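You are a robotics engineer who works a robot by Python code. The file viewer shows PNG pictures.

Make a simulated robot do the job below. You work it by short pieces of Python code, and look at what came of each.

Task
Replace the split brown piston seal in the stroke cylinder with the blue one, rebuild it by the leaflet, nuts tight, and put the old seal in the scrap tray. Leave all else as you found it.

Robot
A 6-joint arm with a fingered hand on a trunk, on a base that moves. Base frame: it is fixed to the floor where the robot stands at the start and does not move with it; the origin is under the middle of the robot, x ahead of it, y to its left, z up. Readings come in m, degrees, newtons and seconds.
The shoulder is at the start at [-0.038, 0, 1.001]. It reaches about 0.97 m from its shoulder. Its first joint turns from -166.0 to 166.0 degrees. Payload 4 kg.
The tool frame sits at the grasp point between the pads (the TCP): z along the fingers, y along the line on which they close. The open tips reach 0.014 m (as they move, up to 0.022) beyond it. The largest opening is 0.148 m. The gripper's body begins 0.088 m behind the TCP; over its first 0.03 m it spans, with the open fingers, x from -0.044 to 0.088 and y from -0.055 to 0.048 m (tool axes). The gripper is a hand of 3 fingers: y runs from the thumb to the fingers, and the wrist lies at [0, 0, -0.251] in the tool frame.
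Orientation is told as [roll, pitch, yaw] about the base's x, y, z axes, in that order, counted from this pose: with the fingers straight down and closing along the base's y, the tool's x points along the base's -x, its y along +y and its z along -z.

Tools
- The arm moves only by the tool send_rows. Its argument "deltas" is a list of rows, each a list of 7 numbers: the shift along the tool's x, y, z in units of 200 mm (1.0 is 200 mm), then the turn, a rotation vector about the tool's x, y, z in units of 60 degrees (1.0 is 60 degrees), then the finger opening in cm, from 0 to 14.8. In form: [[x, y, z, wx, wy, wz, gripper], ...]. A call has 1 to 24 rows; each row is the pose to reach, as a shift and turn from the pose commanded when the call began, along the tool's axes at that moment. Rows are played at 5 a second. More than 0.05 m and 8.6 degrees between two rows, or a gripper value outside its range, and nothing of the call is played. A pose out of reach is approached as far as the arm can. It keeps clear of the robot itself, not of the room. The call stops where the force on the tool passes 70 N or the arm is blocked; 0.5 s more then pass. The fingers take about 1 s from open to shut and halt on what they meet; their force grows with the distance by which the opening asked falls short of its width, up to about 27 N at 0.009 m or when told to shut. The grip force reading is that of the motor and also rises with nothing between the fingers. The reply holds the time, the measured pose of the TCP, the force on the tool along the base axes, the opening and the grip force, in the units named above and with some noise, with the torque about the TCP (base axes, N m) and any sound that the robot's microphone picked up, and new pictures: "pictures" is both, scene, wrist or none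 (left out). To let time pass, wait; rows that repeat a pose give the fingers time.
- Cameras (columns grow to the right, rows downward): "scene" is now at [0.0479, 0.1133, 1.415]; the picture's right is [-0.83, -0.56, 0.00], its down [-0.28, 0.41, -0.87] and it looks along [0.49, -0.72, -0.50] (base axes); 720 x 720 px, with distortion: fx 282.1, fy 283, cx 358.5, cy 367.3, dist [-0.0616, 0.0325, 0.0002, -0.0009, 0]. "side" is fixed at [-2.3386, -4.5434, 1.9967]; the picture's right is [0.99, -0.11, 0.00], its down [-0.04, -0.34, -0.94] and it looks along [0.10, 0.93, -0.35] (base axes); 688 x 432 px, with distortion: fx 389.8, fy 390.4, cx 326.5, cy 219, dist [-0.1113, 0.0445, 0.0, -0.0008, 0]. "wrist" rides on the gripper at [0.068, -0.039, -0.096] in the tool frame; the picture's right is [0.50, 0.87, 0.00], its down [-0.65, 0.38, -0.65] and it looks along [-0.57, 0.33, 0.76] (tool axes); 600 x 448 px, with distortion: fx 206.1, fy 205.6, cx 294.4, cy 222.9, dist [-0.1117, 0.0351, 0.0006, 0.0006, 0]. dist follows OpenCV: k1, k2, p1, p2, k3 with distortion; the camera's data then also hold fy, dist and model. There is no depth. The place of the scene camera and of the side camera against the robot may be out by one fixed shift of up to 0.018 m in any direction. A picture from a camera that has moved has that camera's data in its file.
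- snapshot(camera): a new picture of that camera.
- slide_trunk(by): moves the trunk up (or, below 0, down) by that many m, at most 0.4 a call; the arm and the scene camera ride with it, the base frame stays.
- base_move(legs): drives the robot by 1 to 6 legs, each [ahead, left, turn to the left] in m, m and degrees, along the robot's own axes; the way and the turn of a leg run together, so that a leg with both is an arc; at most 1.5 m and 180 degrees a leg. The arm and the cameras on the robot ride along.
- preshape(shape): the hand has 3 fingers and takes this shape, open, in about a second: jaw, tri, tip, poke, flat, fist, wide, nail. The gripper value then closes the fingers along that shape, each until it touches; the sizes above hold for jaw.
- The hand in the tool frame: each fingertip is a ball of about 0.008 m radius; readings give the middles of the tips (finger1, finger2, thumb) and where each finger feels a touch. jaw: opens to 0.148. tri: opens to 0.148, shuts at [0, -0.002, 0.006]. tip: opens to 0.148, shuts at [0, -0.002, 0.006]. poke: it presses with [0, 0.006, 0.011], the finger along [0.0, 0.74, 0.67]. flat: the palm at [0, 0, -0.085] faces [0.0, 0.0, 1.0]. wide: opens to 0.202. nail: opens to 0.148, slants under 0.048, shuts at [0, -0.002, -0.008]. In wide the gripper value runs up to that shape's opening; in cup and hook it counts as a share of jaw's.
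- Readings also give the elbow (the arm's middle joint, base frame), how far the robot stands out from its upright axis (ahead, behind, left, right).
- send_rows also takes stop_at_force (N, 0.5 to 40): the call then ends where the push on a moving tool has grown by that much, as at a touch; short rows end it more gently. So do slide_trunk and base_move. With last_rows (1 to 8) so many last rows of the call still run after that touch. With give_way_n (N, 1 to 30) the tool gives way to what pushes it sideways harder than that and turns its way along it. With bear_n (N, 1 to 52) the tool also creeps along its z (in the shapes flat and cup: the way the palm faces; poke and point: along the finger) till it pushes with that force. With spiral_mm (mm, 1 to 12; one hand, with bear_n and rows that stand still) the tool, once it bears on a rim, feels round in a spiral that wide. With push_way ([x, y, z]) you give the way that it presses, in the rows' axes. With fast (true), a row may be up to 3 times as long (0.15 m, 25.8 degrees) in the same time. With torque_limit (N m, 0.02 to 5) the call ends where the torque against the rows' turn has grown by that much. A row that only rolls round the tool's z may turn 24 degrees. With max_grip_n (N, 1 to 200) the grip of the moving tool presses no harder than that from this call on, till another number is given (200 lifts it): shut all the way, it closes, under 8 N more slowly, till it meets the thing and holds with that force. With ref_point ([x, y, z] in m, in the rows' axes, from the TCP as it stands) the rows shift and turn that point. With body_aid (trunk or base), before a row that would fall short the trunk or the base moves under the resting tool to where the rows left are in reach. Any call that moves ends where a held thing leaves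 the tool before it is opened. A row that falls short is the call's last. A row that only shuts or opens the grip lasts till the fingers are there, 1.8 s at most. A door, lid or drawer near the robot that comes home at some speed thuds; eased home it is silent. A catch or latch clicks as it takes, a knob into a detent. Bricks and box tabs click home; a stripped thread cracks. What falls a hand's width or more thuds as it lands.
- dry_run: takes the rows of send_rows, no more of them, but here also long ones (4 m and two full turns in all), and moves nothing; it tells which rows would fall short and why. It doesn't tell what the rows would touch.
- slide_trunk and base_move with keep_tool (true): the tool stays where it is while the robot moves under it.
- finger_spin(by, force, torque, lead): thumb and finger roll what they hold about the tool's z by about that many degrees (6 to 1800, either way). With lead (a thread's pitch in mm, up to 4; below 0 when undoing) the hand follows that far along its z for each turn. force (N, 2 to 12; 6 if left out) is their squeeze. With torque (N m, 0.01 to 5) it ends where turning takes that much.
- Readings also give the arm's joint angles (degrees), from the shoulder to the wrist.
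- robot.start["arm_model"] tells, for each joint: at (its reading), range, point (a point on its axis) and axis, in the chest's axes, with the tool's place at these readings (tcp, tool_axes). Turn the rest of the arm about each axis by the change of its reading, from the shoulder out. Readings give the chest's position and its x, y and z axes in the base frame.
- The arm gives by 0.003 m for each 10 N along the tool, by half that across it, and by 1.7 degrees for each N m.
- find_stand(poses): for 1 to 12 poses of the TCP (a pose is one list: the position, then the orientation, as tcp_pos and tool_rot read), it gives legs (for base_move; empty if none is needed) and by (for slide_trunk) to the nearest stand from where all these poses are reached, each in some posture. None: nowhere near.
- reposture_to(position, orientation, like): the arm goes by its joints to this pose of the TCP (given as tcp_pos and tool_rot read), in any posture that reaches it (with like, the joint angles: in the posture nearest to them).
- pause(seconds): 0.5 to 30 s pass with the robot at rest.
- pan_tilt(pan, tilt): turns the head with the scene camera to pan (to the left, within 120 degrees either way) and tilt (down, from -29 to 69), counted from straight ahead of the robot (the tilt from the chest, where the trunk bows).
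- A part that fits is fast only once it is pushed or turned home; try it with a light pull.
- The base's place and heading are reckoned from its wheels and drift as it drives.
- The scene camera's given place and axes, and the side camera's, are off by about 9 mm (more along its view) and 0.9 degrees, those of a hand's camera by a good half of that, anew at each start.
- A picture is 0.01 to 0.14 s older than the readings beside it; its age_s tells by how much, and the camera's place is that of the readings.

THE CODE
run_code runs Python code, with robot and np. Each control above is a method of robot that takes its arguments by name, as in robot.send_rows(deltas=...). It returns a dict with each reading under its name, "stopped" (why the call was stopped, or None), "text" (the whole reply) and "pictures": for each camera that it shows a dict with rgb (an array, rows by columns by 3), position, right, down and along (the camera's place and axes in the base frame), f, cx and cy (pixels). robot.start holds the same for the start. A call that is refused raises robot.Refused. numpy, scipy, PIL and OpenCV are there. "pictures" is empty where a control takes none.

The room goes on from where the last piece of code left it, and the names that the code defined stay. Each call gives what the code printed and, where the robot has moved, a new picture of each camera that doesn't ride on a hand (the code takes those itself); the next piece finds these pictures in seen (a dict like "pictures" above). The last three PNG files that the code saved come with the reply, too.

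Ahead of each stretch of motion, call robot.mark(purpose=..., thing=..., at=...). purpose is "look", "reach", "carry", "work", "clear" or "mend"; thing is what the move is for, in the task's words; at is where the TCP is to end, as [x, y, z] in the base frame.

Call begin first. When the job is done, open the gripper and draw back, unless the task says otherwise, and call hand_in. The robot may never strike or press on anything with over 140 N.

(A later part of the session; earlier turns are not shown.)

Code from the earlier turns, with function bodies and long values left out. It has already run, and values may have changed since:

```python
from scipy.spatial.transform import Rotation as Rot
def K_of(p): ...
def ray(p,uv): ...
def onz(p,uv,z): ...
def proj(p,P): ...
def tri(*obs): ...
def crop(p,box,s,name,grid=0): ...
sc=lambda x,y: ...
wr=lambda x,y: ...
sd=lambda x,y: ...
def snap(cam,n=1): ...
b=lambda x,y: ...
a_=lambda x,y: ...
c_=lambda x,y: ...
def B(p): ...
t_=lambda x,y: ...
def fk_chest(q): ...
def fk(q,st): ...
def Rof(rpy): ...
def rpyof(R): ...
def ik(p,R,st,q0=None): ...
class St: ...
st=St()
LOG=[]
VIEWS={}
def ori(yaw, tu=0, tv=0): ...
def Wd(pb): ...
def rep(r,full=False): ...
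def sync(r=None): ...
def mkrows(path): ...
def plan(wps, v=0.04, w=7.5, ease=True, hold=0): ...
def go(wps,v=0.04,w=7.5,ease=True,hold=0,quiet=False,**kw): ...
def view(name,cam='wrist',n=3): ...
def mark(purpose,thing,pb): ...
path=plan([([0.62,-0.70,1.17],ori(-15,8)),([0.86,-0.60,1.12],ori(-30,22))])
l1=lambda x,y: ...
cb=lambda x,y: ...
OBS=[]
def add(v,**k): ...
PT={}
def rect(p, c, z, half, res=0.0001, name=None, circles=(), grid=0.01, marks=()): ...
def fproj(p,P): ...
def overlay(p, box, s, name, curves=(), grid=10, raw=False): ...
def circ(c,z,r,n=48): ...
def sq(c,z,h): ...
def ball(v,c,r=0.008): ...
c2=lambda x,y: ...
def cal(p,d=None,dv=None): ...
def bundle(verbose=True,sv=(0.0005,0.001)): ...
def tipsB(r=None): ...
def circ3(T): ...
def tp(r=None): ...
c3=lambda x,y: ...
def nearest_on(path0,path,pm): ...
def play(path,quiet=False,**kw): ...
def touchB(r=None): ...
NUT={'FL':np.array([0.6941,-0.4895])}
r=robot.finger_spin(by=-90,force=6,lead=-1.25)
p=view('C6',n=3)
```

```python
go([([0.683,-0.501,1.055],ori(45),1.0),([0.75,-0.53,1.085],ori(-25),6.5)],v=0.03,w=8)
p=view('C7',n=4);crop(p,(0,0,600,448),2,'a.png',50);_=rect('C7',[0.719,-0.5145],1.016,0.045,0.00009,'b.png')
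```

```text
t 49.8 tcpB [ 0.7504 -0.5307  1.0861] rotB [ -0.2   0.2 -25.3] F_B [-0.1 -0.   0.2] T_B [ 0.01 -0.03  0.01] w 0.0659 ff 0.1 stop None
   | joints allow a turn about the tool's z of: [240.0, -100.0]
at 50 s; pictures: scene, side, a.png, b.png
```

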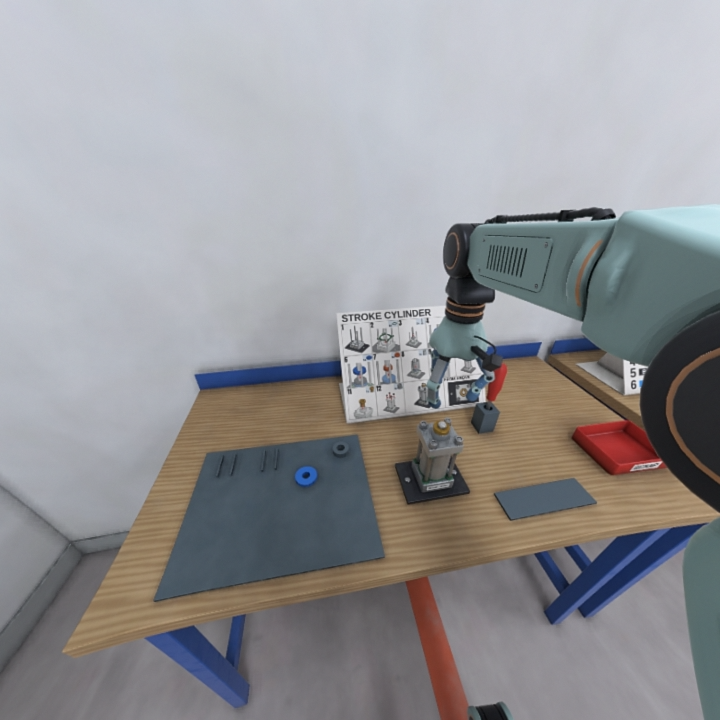

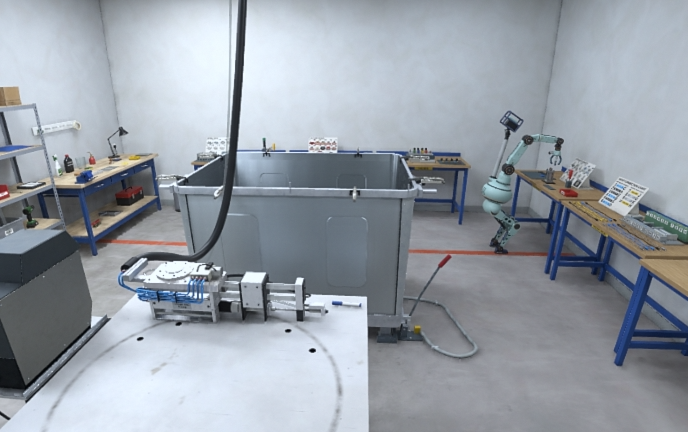

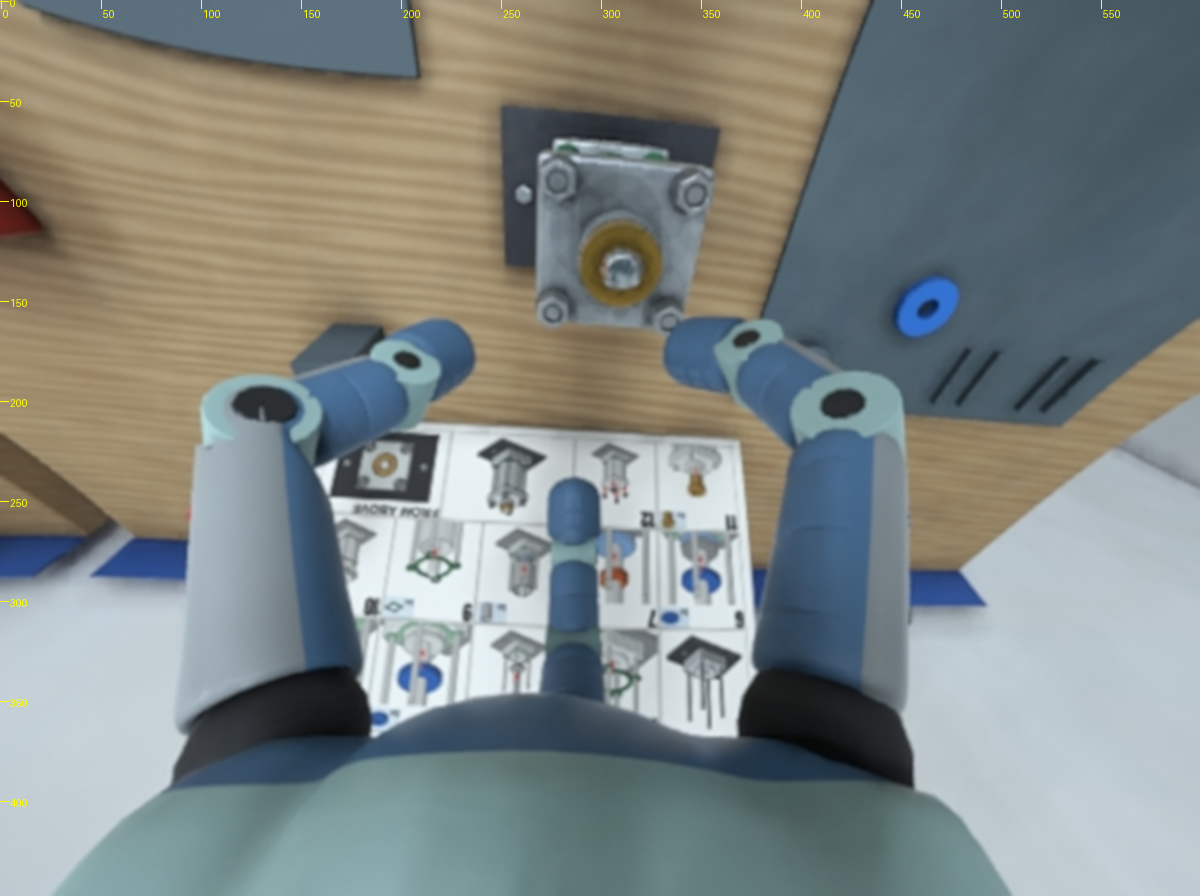

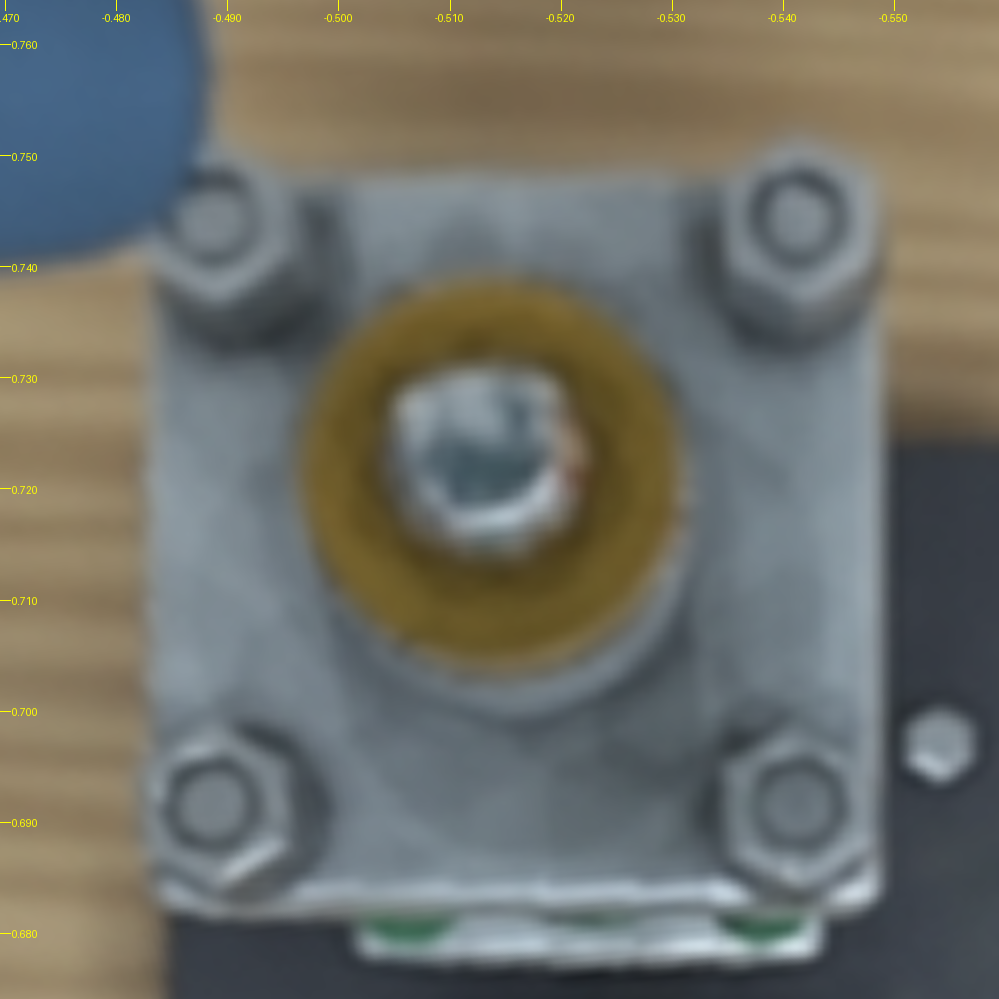

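```python
mark('reach','nut driver',[0.843,-0.712,1.03])
go([([0.81,-0.65,1.108],ori(-42),6.5),([0.843,-0.712,1.10],ori(-50),6.0)],v=0.04)
p=view('D1',n=4);crop(p,(0,0,600,448),2,'a.png',50);crop(p,(200,90,400,290),5.5,'b.png',10)
S6=view('S6','scene',3);crop(S6,(450,330,540,440),9,'c.png',10)
```

```text
t 51.7 tcpB [ 0.8355 -0.7017  1.1027] rotB [  0.2   0.1 -48.4] F_B [ 0.5  0.3 -0.1] T_B [0.01 0.   0.02] w 0.0591 ff 0.1 stop None
   | out of reach, approached as far as the arm can: row 7 (row 7: joint 5 at its end (1 is at the shoulder); short by 0.014 m and 1.0 degrees)
   | joints allow a turn about the tool's z of: [230.0, -110.0]
at 52 s; pictures: scene, side, a.png, b.png, c.png
```

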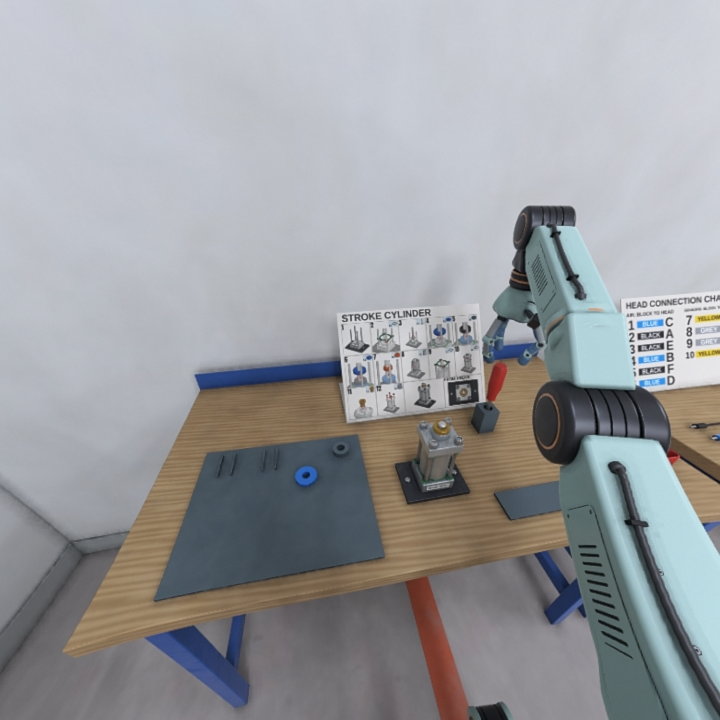

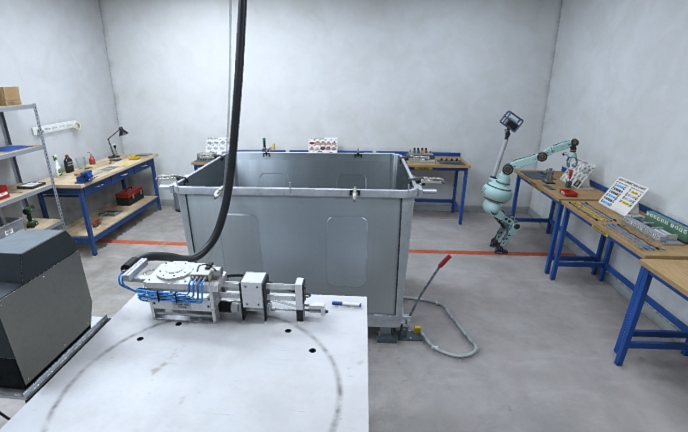

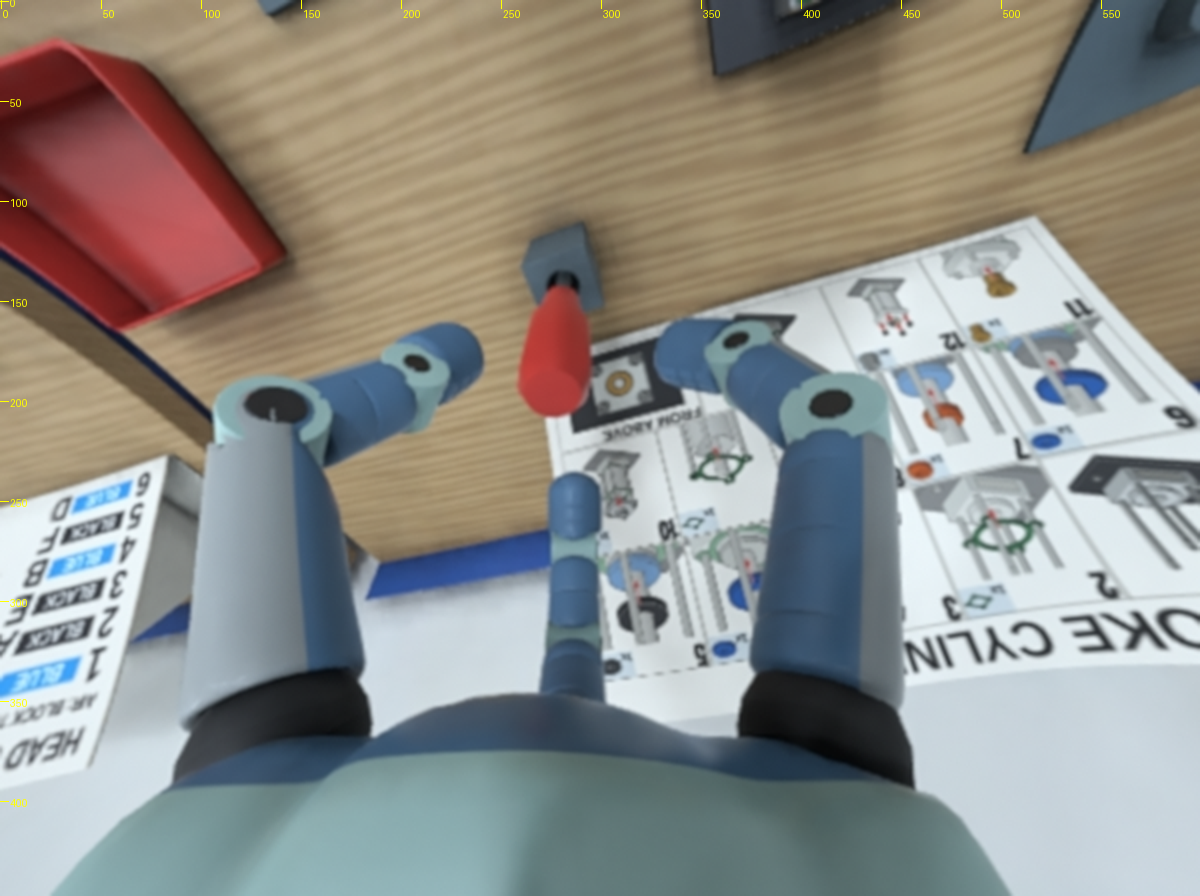

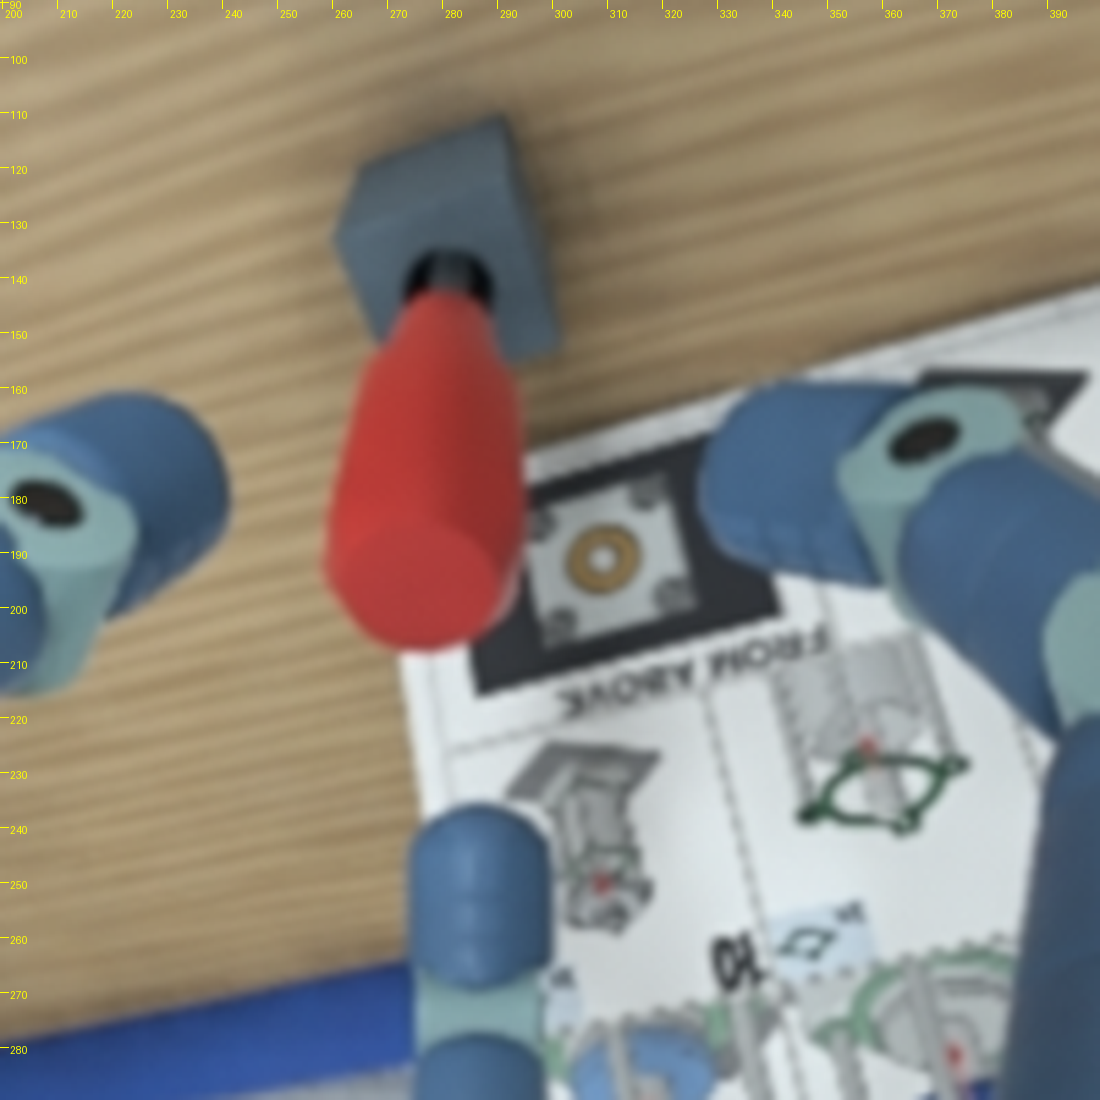

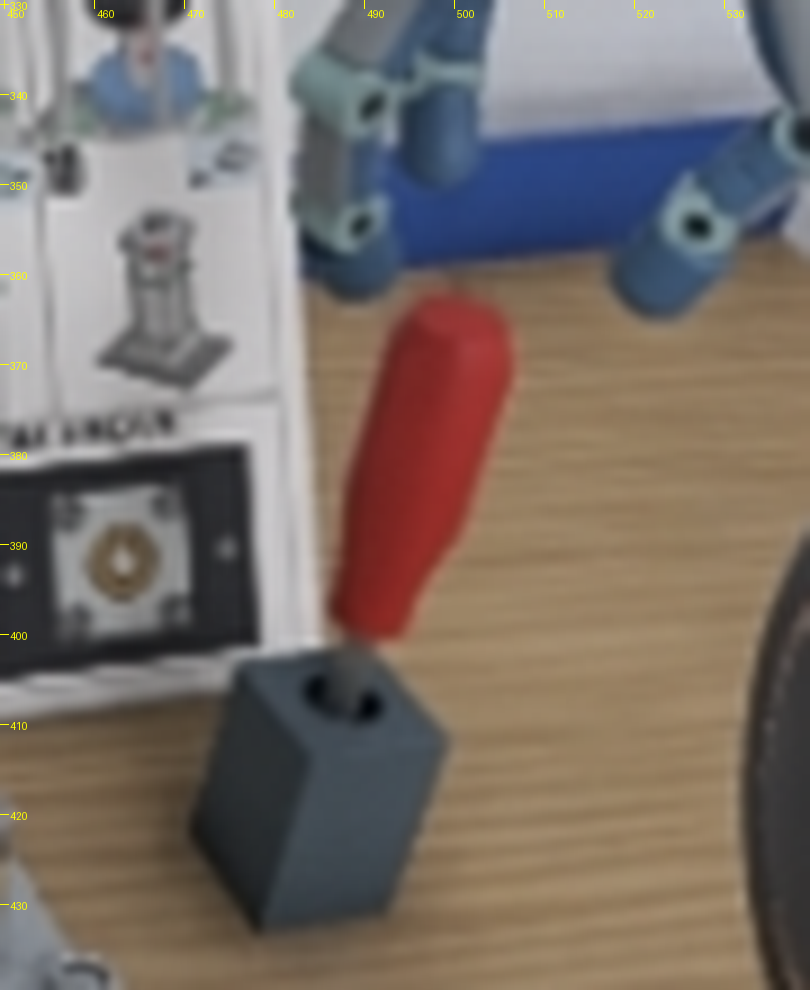

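```python
r=st.r;print(r['joint angles'],r['chest position'],r['trunk travel left (down, up)']);sync()
d1=lambda x,y:(200+x/5.5-.5,90+y/5.5-.5)
add('D1',hTop=d1(418,588),hole=d1(449,287),fa=d1(603,559),matBR=wr(1025,153),plBR=wr(714,76),leafBL=wr(1036,215),hFR=d1(333,236))
for n in('hole','hTop'): X,e=tri(*[(cal(v),uv) for v,m,uv in OBS if m==n]);print(n,B(X),e)
for pb in([0.845,-0.712,1.12],[0.745,-0.54,1.22]):
    print(robot.dry_run(deltas=mkrows([(Wd(pb),ori(-50),6)]))['text'])
for dz in (0,0.06,0.1,0.14):
    s=dict(r);s['chest position']=np.array(r['chest position'])+[0,0,dz]
    print(dz,[ik(Wd(pb),ori(-50),s,[20,20,0,70,0,80,-100]) for pb in ([0.845,-0.712,1.12],[0.745,-0.54,1.22],[0.83,-0.15,0.88],[0.70,-0.98,0.90])])
```

```text
[20.6, 46.4, 0.0, 7.9, 4.6, 114.9, -60.4] [0.11, -0.5316, 1.0067] [-0.15, 0.167]
hole [ 0.8444 -0.7129  0.9385] [0.0006, 0.0006, 0.0003, 0.0004, 0.0005]
hTop [ 0.8483 -0.7142  1.0616] [0.0003, 0.0003]
would fall short: row 1 (row 1: joint 5 at its end (1 is at the shoulder); short by 0.022 m and 2.0 degrees; the last pose is in reach with the trunk moved by 0.15 m; with body_aid the robot looks for a place from which the rows are in reach)
fingertips at the last pose, as now bent (base frame): [[0.7, -0.816, 1.114], [0.731, -0.872, 1.114], [0.666, -0.872, 1.114]]
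every row is in reach
fingertips at the last pose, as now bent (base frame): [[0.634, -0.628, 1.213], [0.666, -0.684, 1.213], [0.6, -0.684, 1.213]]
0 [(array([ 21.3,  43.3,   0. ,  12.1,   4.5, 111.3, -59.5]), 1.281), (array([  4.7,  14.4,   0. ,  45.2,   1. , 109.1, -44.7]), 0.0), (array([-32.8,  50.7,   0. ,  39.6,  -6.2,  80.1,  -7.1]), 0.0), (array([ 47.8,  45.1,   0. ,  50.9,   8.6,  76.4, -89.7]), 0.0)]
0.06 [(array([ 20.8,  39.2,   0. ,  30.1,   4.1, 100.1, -60.2]), 0.0), (array([  4.6,  10. ,   0. ,  62.6,   0.9,  96.1, -44.8]), 0.0), (array([-32.2,  53.1,   0. ,  44.9,  -6.3,  72.6,  -6.8]), 0.0), (array([ 47. ,  47.8,   0. ,  55.7,   8.8,  69. , -90.1]), 0.0)]
0.1 [(array([ 20.5,  36.2,   0. ,  42.5,   3.9,  90.7, -60.6]), 0.0), (array([  4.5,   8.8,   0. ,  71. ,   0.9,  88.9, -44.9]), 0.0), (array([-31.9,  55.6,   0. ,  46.4,  -6.4,  68.4,  -6.7]), 0.0), (array([ 46.5,  50.3,   0. ,  57.5,   9.1,  64.7, -90.3]), 0.0)]
0.14 [(array([ 20.3,  35.6,   0. ,  50.3,   3.9,  83.5, -60.8]), 0.0), (array([  4.4,   8.6,   0. ,  77.9,   0.9,  82.2, -44.9]), 0.0), (array([-31.5,  58.7,   0. ,  46.7,  -6.5,  65. ,  -6.7]), 0.0), (array([ 46. ,  53.3,   0. ,  58.2,   9.3,  60.9, -90.5]), 0.0)]
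at 52 s; pictures: scene, side
```

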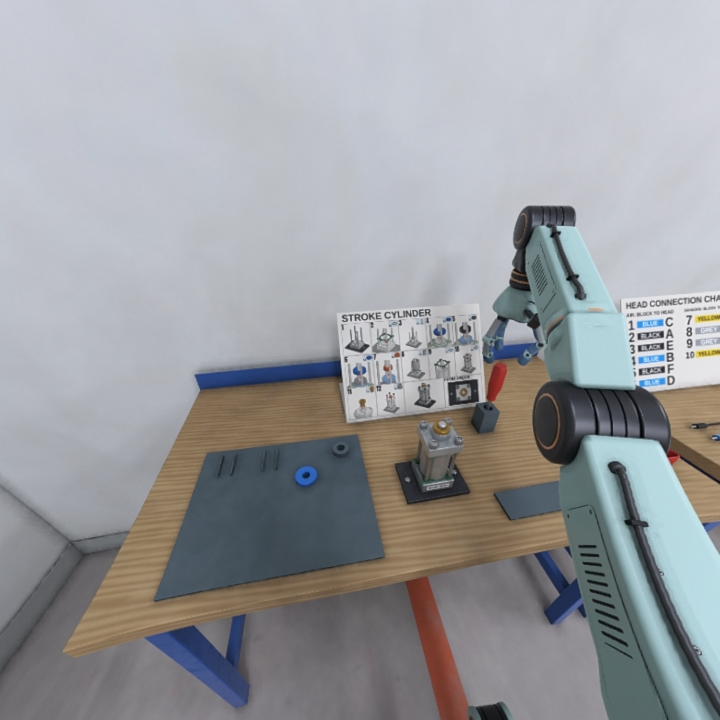

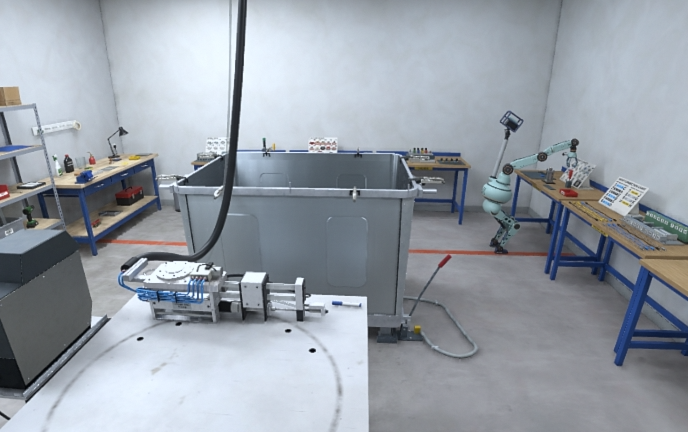

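```python
mark('reach','nut driver',[0.846,-0.713,1.03])
r=robot.slide_trunk(by=0.10,keep_tool=True);st.r=r;print(r['text']);sync()
print([ik(Wd(pb),ori(-50),r,[20,20,0,70,0,80,-100]) for pb in ([0.845,-0.712,1.12],[0.745,-0.54,1.22],[0.83,-0.15,0.88],[0.70,-0.98,0.90])])
```

```text
time_s: 52.8
tcp_pos: [0.693, -0.8426, 1.1021]
tool_rot: [0.3, -0.1, -58.9]
wrist_force: [0.8, -0.6, 0.7]
wrist_torque: [-0.01, 0.0, 0.01]
width: 0.0591
finger_force: 0.0
shape: tip
fingertips: [[0.0333, 0.0178, 0.0063], [-0.032, 0.0192, 0.0057], [-0.0007, -0.0383, 0.0065]]
joint angles: [20.5, 46.9, 0.0, 7.4, 4.5, 115.1, -60.4]
elbow: [0.4327, -0.7, 1.1707]
out of reach, approached as far as the arm can: row 1
trunk travel left (down, up): [-0.153, 0.164]
robot x, y, heading: [0.1744, -0.5449, -11.1]
stands out: [0.637, 0.315, 0.349, 0.26]
chest position: [0.1098, -0.5316, 1.0089]
chest axes: [[0.9626, -0.1882, -0.1951], [0.1918, 0.9814, 0.0], [0.1914, -0.0374, 0.9808]]
head pan, tilt: [-10.0, 32.1]
[(array([ 21.2,  43.5,   0. ,  12.1,   4.5, 111.3, -59.5]), 1.214), (array([  4.7,  14.3,   0. ,  45.9,   1. , 108.6, -44.7]), 0.0), (array([-32.7,  50.9,   0. ,  39.8,  -6.2,  79.9,  -7.1]), 0.0), (array([ 47.7,  45.2,   0. ,  51.1,   8.5,  76.2, -89.7]), 0.0)]
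at 53 s; pictures: scene, side
```

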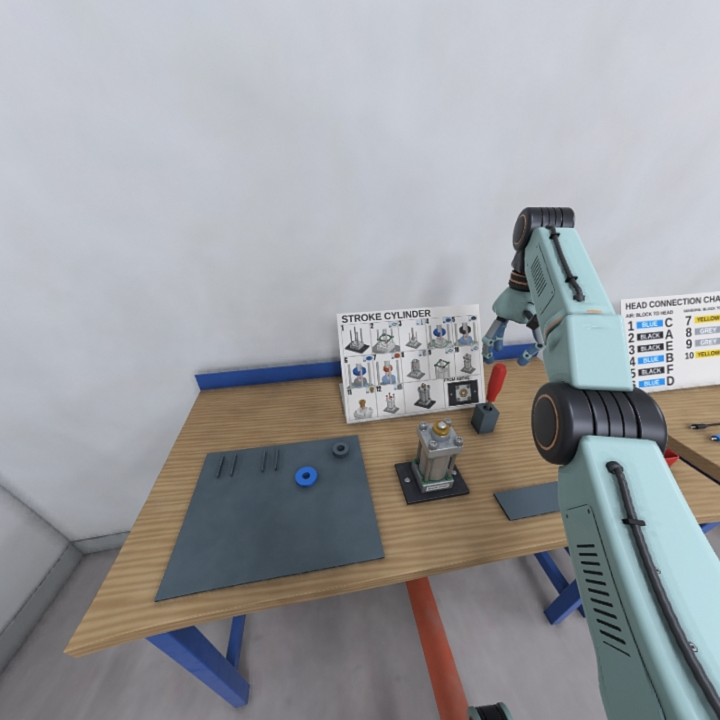

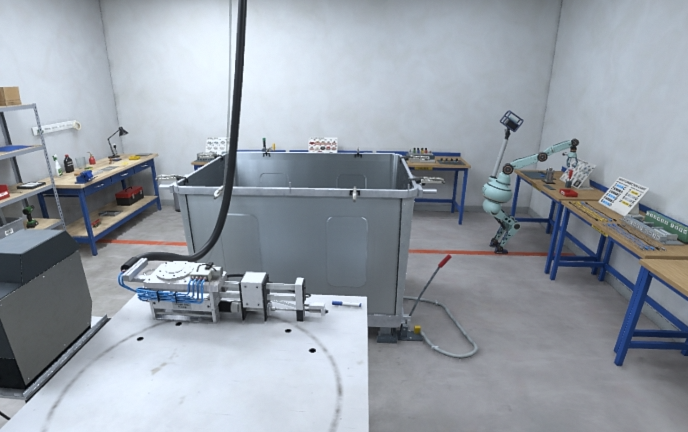

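```python
go([([0.842,-0.709,1.078],ori(-50),5.5),([0.8485,-0.7145,1.028],ori(-50),4.5)],v=0.02)
r=robot.slide_trunk(by=0.11,keep_tool=True);st.r=r;rep(r,True);print(r['chest position'],r['chest axes'],r['trunk travel left (down, up)'],B(st.p))
print([ik(Wd(pb),ori(-50),r,[20,20,0,70,0,80,-100]) for pb in ([0.848,-0.714,1.11],[0.745,-0.54,1.22],[0.83,-0.15,0.88],[0.70,-0.98,0.90])])
p=view('D2',n=3);crop(p,(200,90,400,290),5,'b.png',10)
```

```text
t 54.2 tcpB [ 0.8471 -0.7154  1.0297] rotB [ -0.4  -0.1 -50.1] F_B [0.9 1.  0.3] T_B [-0.    0.02  0.  ] w 0.0435 ff 0.0 stop None
   | joints allow a turn about the tool's z of: [230.0, -110.0]
t 56.5 tcpB [ 0.8468 -0.7154  1.0296] rotB [ -0.4  -0.1 -50.1] F_B [ 0.9 -0.9  0.6] T_B [-0.05 -0.02 -0.03] w 0.0435 ff 0.0 stop None
   | fingertips: [[0.0262, 0.0148, 0.006], [-0.0257, 0.015, 0.0061], [-0.0003, -0.0307, 0.0058]]
   | joint angles: [19.9, 38.6, 0.0, 59.3, 2.6, 74.4, -60.8]
[0.1192, -0.5319, 1.1125] [[0.9708, -0.1898, -0.1465], [0.1918, 0.9814, 0.0], [0.1437, -0.0281, 0.9892]] [-0.263, 0.054] [ 0.8485 -0.7145  1.028 ]
[(array([ 20.4,  37.2,   0. ,  48.6,   2.9,  86.3, -60.8]), 0.0), (array([  4.5,  10. ,   0. ,  74.6,   0.7,  86.9, -45. ]), 0.0), (array([-31.8,  56.5,   0. ,  51. ,  -4.9,  65.5,  -6.9]), 0.0), (array([ 46.7,  51.8,   0. ,  59.9,   6.9,  62.7, -90. ]), 0.0)]
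at 56 s; pictures: scene, side, b.png
```

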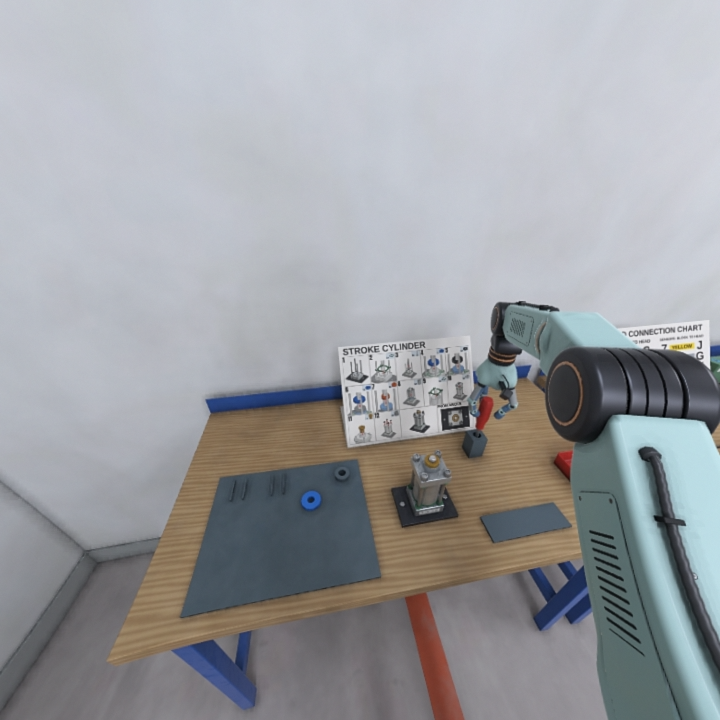

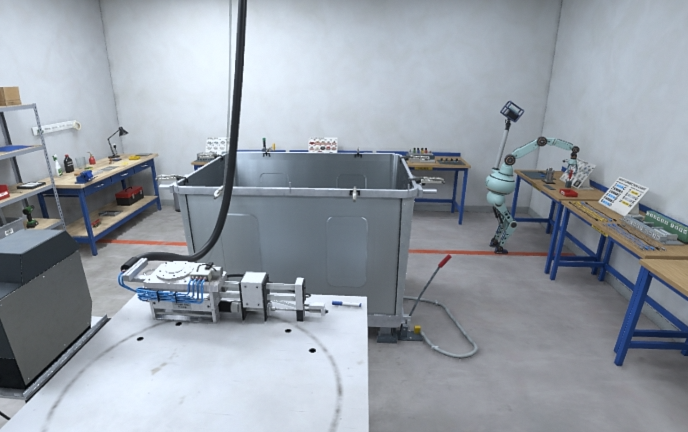

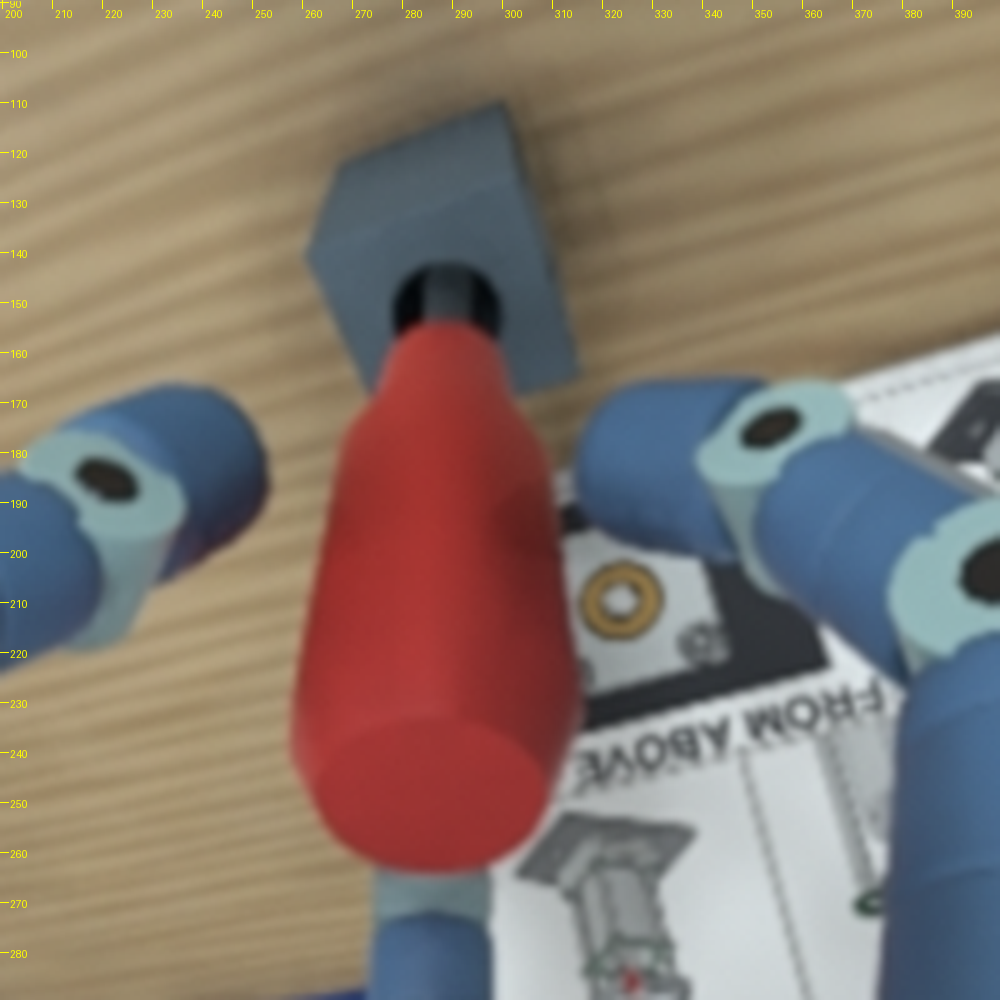

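```python
d2=lambda x,y:(200+x/5-.5,90+y/5-.5)
add('D2',hTop=d2(430,795),hole=d2(447,316),fa=d2(621,601),hFR=d2(304,256),hBL=d2(582,372))
for n in('hole','hTop'): X,e=tri(*[(cal(v),uv) for v,m,uv in OBS if m==n]);print(n,B(X),e)
r=go([([0.8485,-0.7145,1.028],None,0)],hold=1,quiet=True);rep(r,True);tp()
mark('carry','nut driver',[0.694,-0.489,1.19])
r=go([([0.8480,-0.7142,1.125],None,0)],v=0.02,quiet=True);rep(r,True);tp()
p=view('D3',n=4);crop(p,(220,70,360,230),6,'a.png',10)
S7=view('S7','scene',4);crop(S7,(440,350,530,470),8,'b.png',10)
```

```text
hole [ 0.8448 -0.7131  0.9383] [0.0008, 0.0006, 0.0003, 0.0003, 0.0006, 0.0011]
hTop [ 0.8483 -0.7139  1.0624] [0.0009, 0.0002, 0.001]
t 57.8 tcpB [ 0.8473 -0.7155  1.0295] rotB [ -0.4  -0.1 -50.1] F_B [-0.2 -0.   0.1] T_B [ 0.01 -0.03  0.02] w 0.0265 ff 27.3 stop None
   | mean force: [0.07, -0.02, -0.02]
   | fingertips: [[0.0176, 0.0105, 0.0051], [-0.0175, 0.0092, 0.0043], [-0.0004, -0.0194, 0.0054]]
   | touch: [[0.0129, 0.0096, 0.0048], [-0.0136, 0.006, 0.0047], [0.0007, -0.0143, 0.0049]]
   | joint angles: [19.9, 38.6, 0.0, 59.3, 2.7, 74.4, -60.8]
   | joints allow a turn about the tool's z of: [230.0, -110.0]
   tips z [1.0243 1.0252 1.0242] centre B [ 0.8474 -0.715 ] centre tool [0.0004 0.0005] r 0.0199
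t 59.4 tcpB [ 0.8476 -0.714   1.1287] rotB [ -0.4  -0.1 -50.1] F_B [-0.4 -0.4 -1. ] T_B [-0.02 -0.01  0.  ] w 0.0272 ff 26.9 stop None
   | fingertips: [[0.0176, 0.0105, 0.0051], [-0.0173, 0.0105, 0.0052], [-0.0004, -0.0194, 0.0054]]
   | touch: [[0.0127, 0.009, 0.0052], [-0.0133, 0.0071, 0.0048], [0.0013, -0.0149, 0.0051]]
   | joint angles: [20.3, 37.6, 0.0, 45.7, 2.5, 89.1, -60.5]
   | joints allow a turn about the tool's z of: [230.0, -110.0]
   tips z [1.1235 1.1235 1.1234] centre B [ 0.848  -0.7135] centre tool [0.0002 0.0006] r 0.02
at 59 s; pictures: scene, side, a.png, b.png
```

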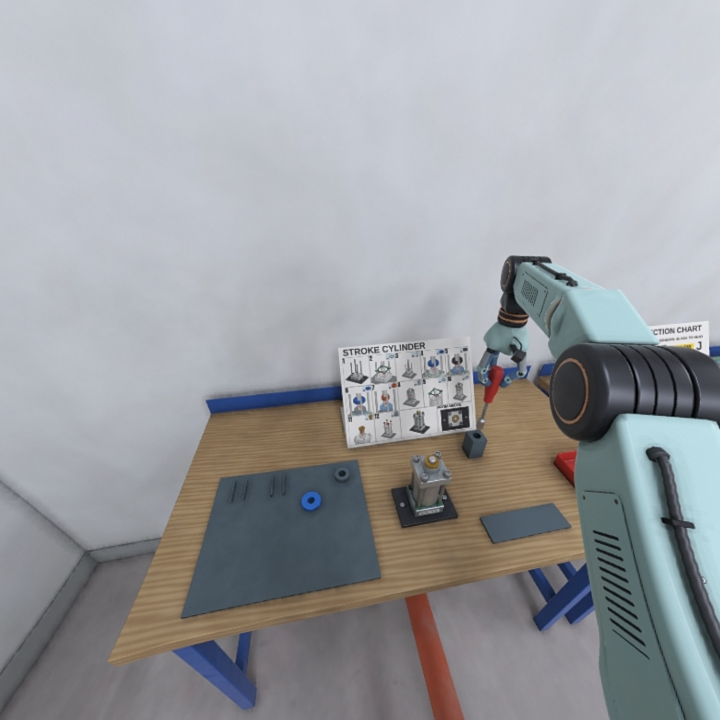

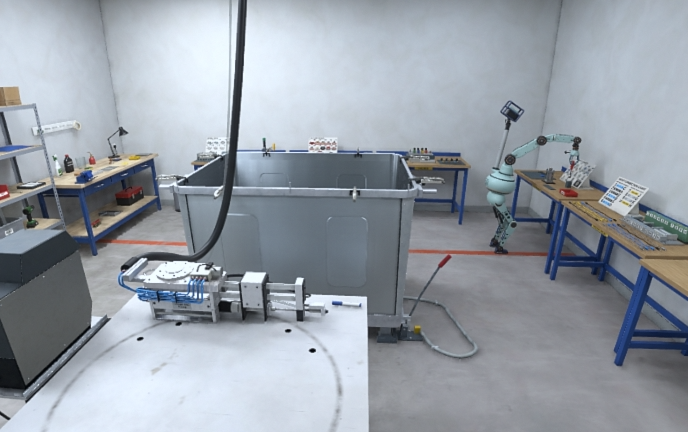

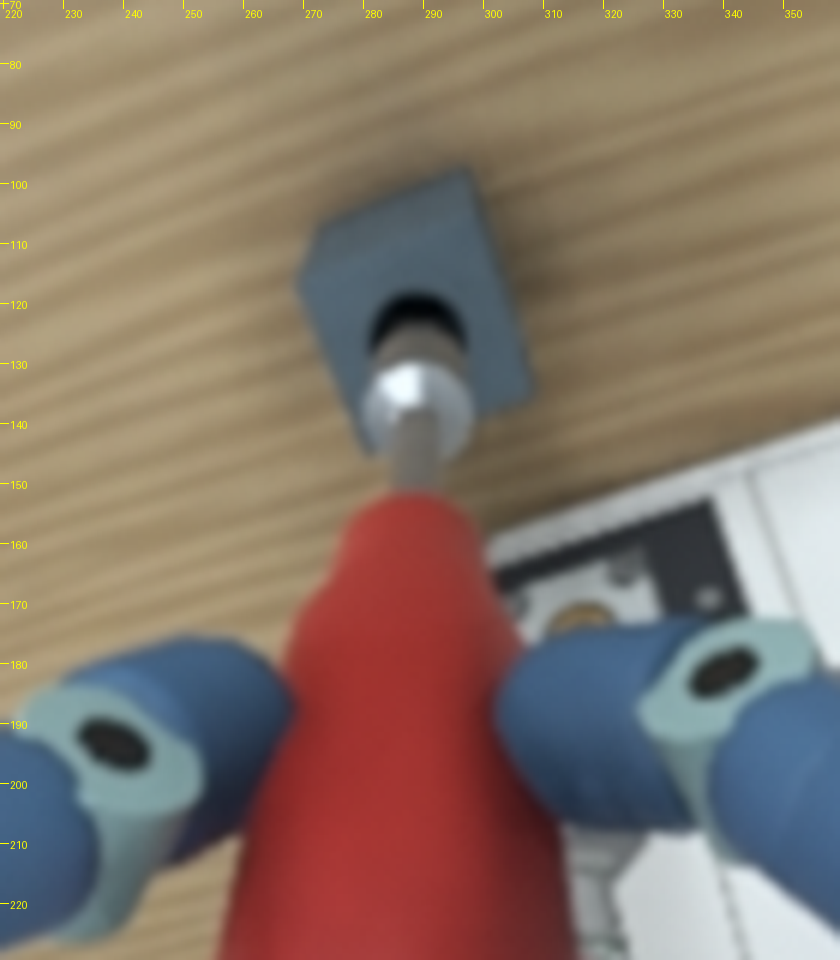

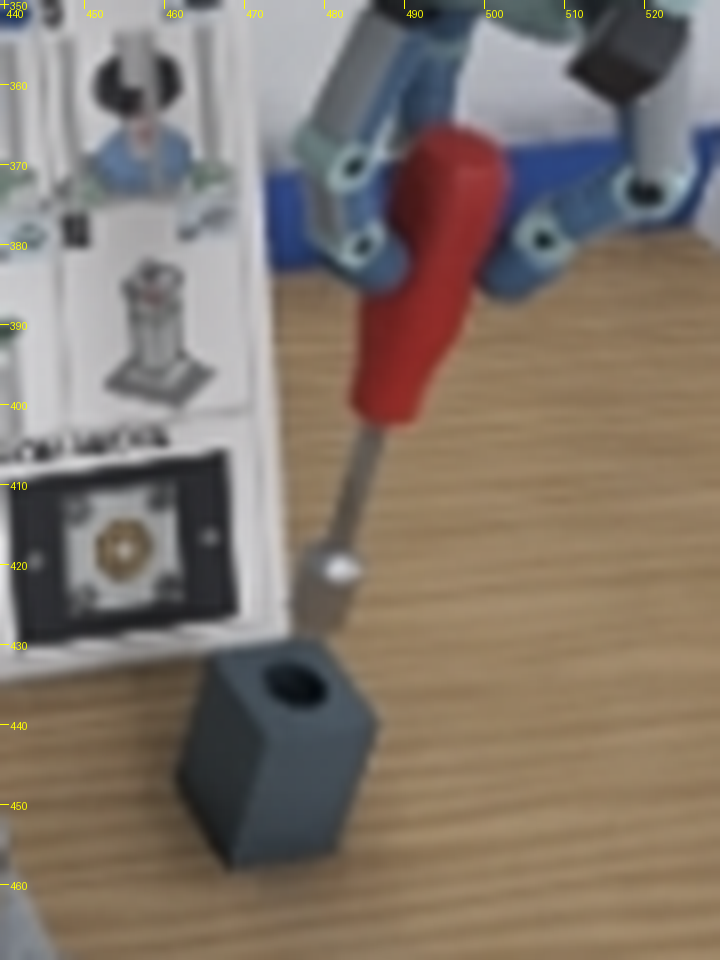

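```python
d3=lambda x,y:(220+x/6-.5,70+y/6-.5)
s7=lambda x,y:(440+x/8-.5,350+y/8-.5)
X,e=tri((cal('D3'),d3(419,412)),(cal('S7'),s7(332,562)));p=VIEWS['D3'];print('shoulder',B(X),e,p['Rt'].T@(X-p['tcp']))
X,e=tri((cal('D3'),d3(419,372)),(cal('S7'),s7(318,618)));print('mouth',B(X),e,p['Rt'].T@(X-p['tcp']))
print('hole in S7',proj(cal('S7'),PT['hole']),s7(296,685),'fa',proj(cal('S7'),PT['fa']),s7(123,549))
path=plan([([0.81,-0.66,1.195],ori(-95)),([0.735,-0.54,1.21],ori(-180)),([0.694,-0.489,1.195],ori(-235))],w=8.2)
print(len(path));r=play(path,quiet=True);rep(r,True)
p=view('D4',n=4);crop(p,(220,70,360,230),6,'a.png',10)
S8=view('S8','scene',4);crop(S8,(390,390,490,510),8,'b.png',10)
```

```text
shoulder [ 0.8446 -0.713   0.9967] [0.0003, 0.0003] [ 0.003  -0.0008  0.132 ]
mouth [ 0.844  -0.7135  0.9713] [0.0007, 0.0007] [ 0.0029 -0.0014  0.1575]
Traceback (most recent call last):
  File "code31", line 6, in <module>
    print('hole in S7',proj(cal('S7'),PT['hole']),s7(296,685),'fa',proj(cal('S7'),PT['fa']),s7(123,549))
                                      ~~^^^^^^^^
KeyError: 'hole'
at 59 s; pictures: none, as the robot has not moved
```

```python
add('S7',hole=s7(296,685),fa=s7(123,549),faL=s7(36,560),faR=s7(209,537),hFR=s7(379,720))
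path=plan([([0.81,-0.66,1.195],ori(-95)),([0.735,-0.54,1.21],ori(-180)),([0.694,-0.489,1.195],ori(-235))],w=8.2)
print(len(path));r=play(path,quiet=True);rep(r,True)
p=view('D4',n=4);crop(p,(220,70,360,230),6,'a.png',10)
S8=view('S8','scene',4);crop(S8,(390,390,490,510),8,'b.png',10)
```

```text
24
t 64.6 tcpB [ 0.6962 -0.4899  1.1983] rotB [  0.4  -0.3 124.7] F_B [ 0.2  0.4 -1.9] T_B [0.03 0.01 0.02] w 0.0268 ff 26.6 stop None
   | fingertips: [[0.0182, 0.0102, 0.0052], [-0.0168, 0.0092, 0.0052], [-0.0004, -0.0194, 0.0054]]
   | touch: [[0.0135, 0.0096, 0.0056], [-0.0133, 0.0074, 0.0052], [0.0016, -0.0141, 0.0049]]
   | joint angles: [-2.4, 2.2, 0.0, 89.9, -0.4, 80.1, 147.2]
   | joints allow a turn about the tool's z of: [20.0, -320.0]
at 65 s; pictures: scene, side, a.png, b.png
```

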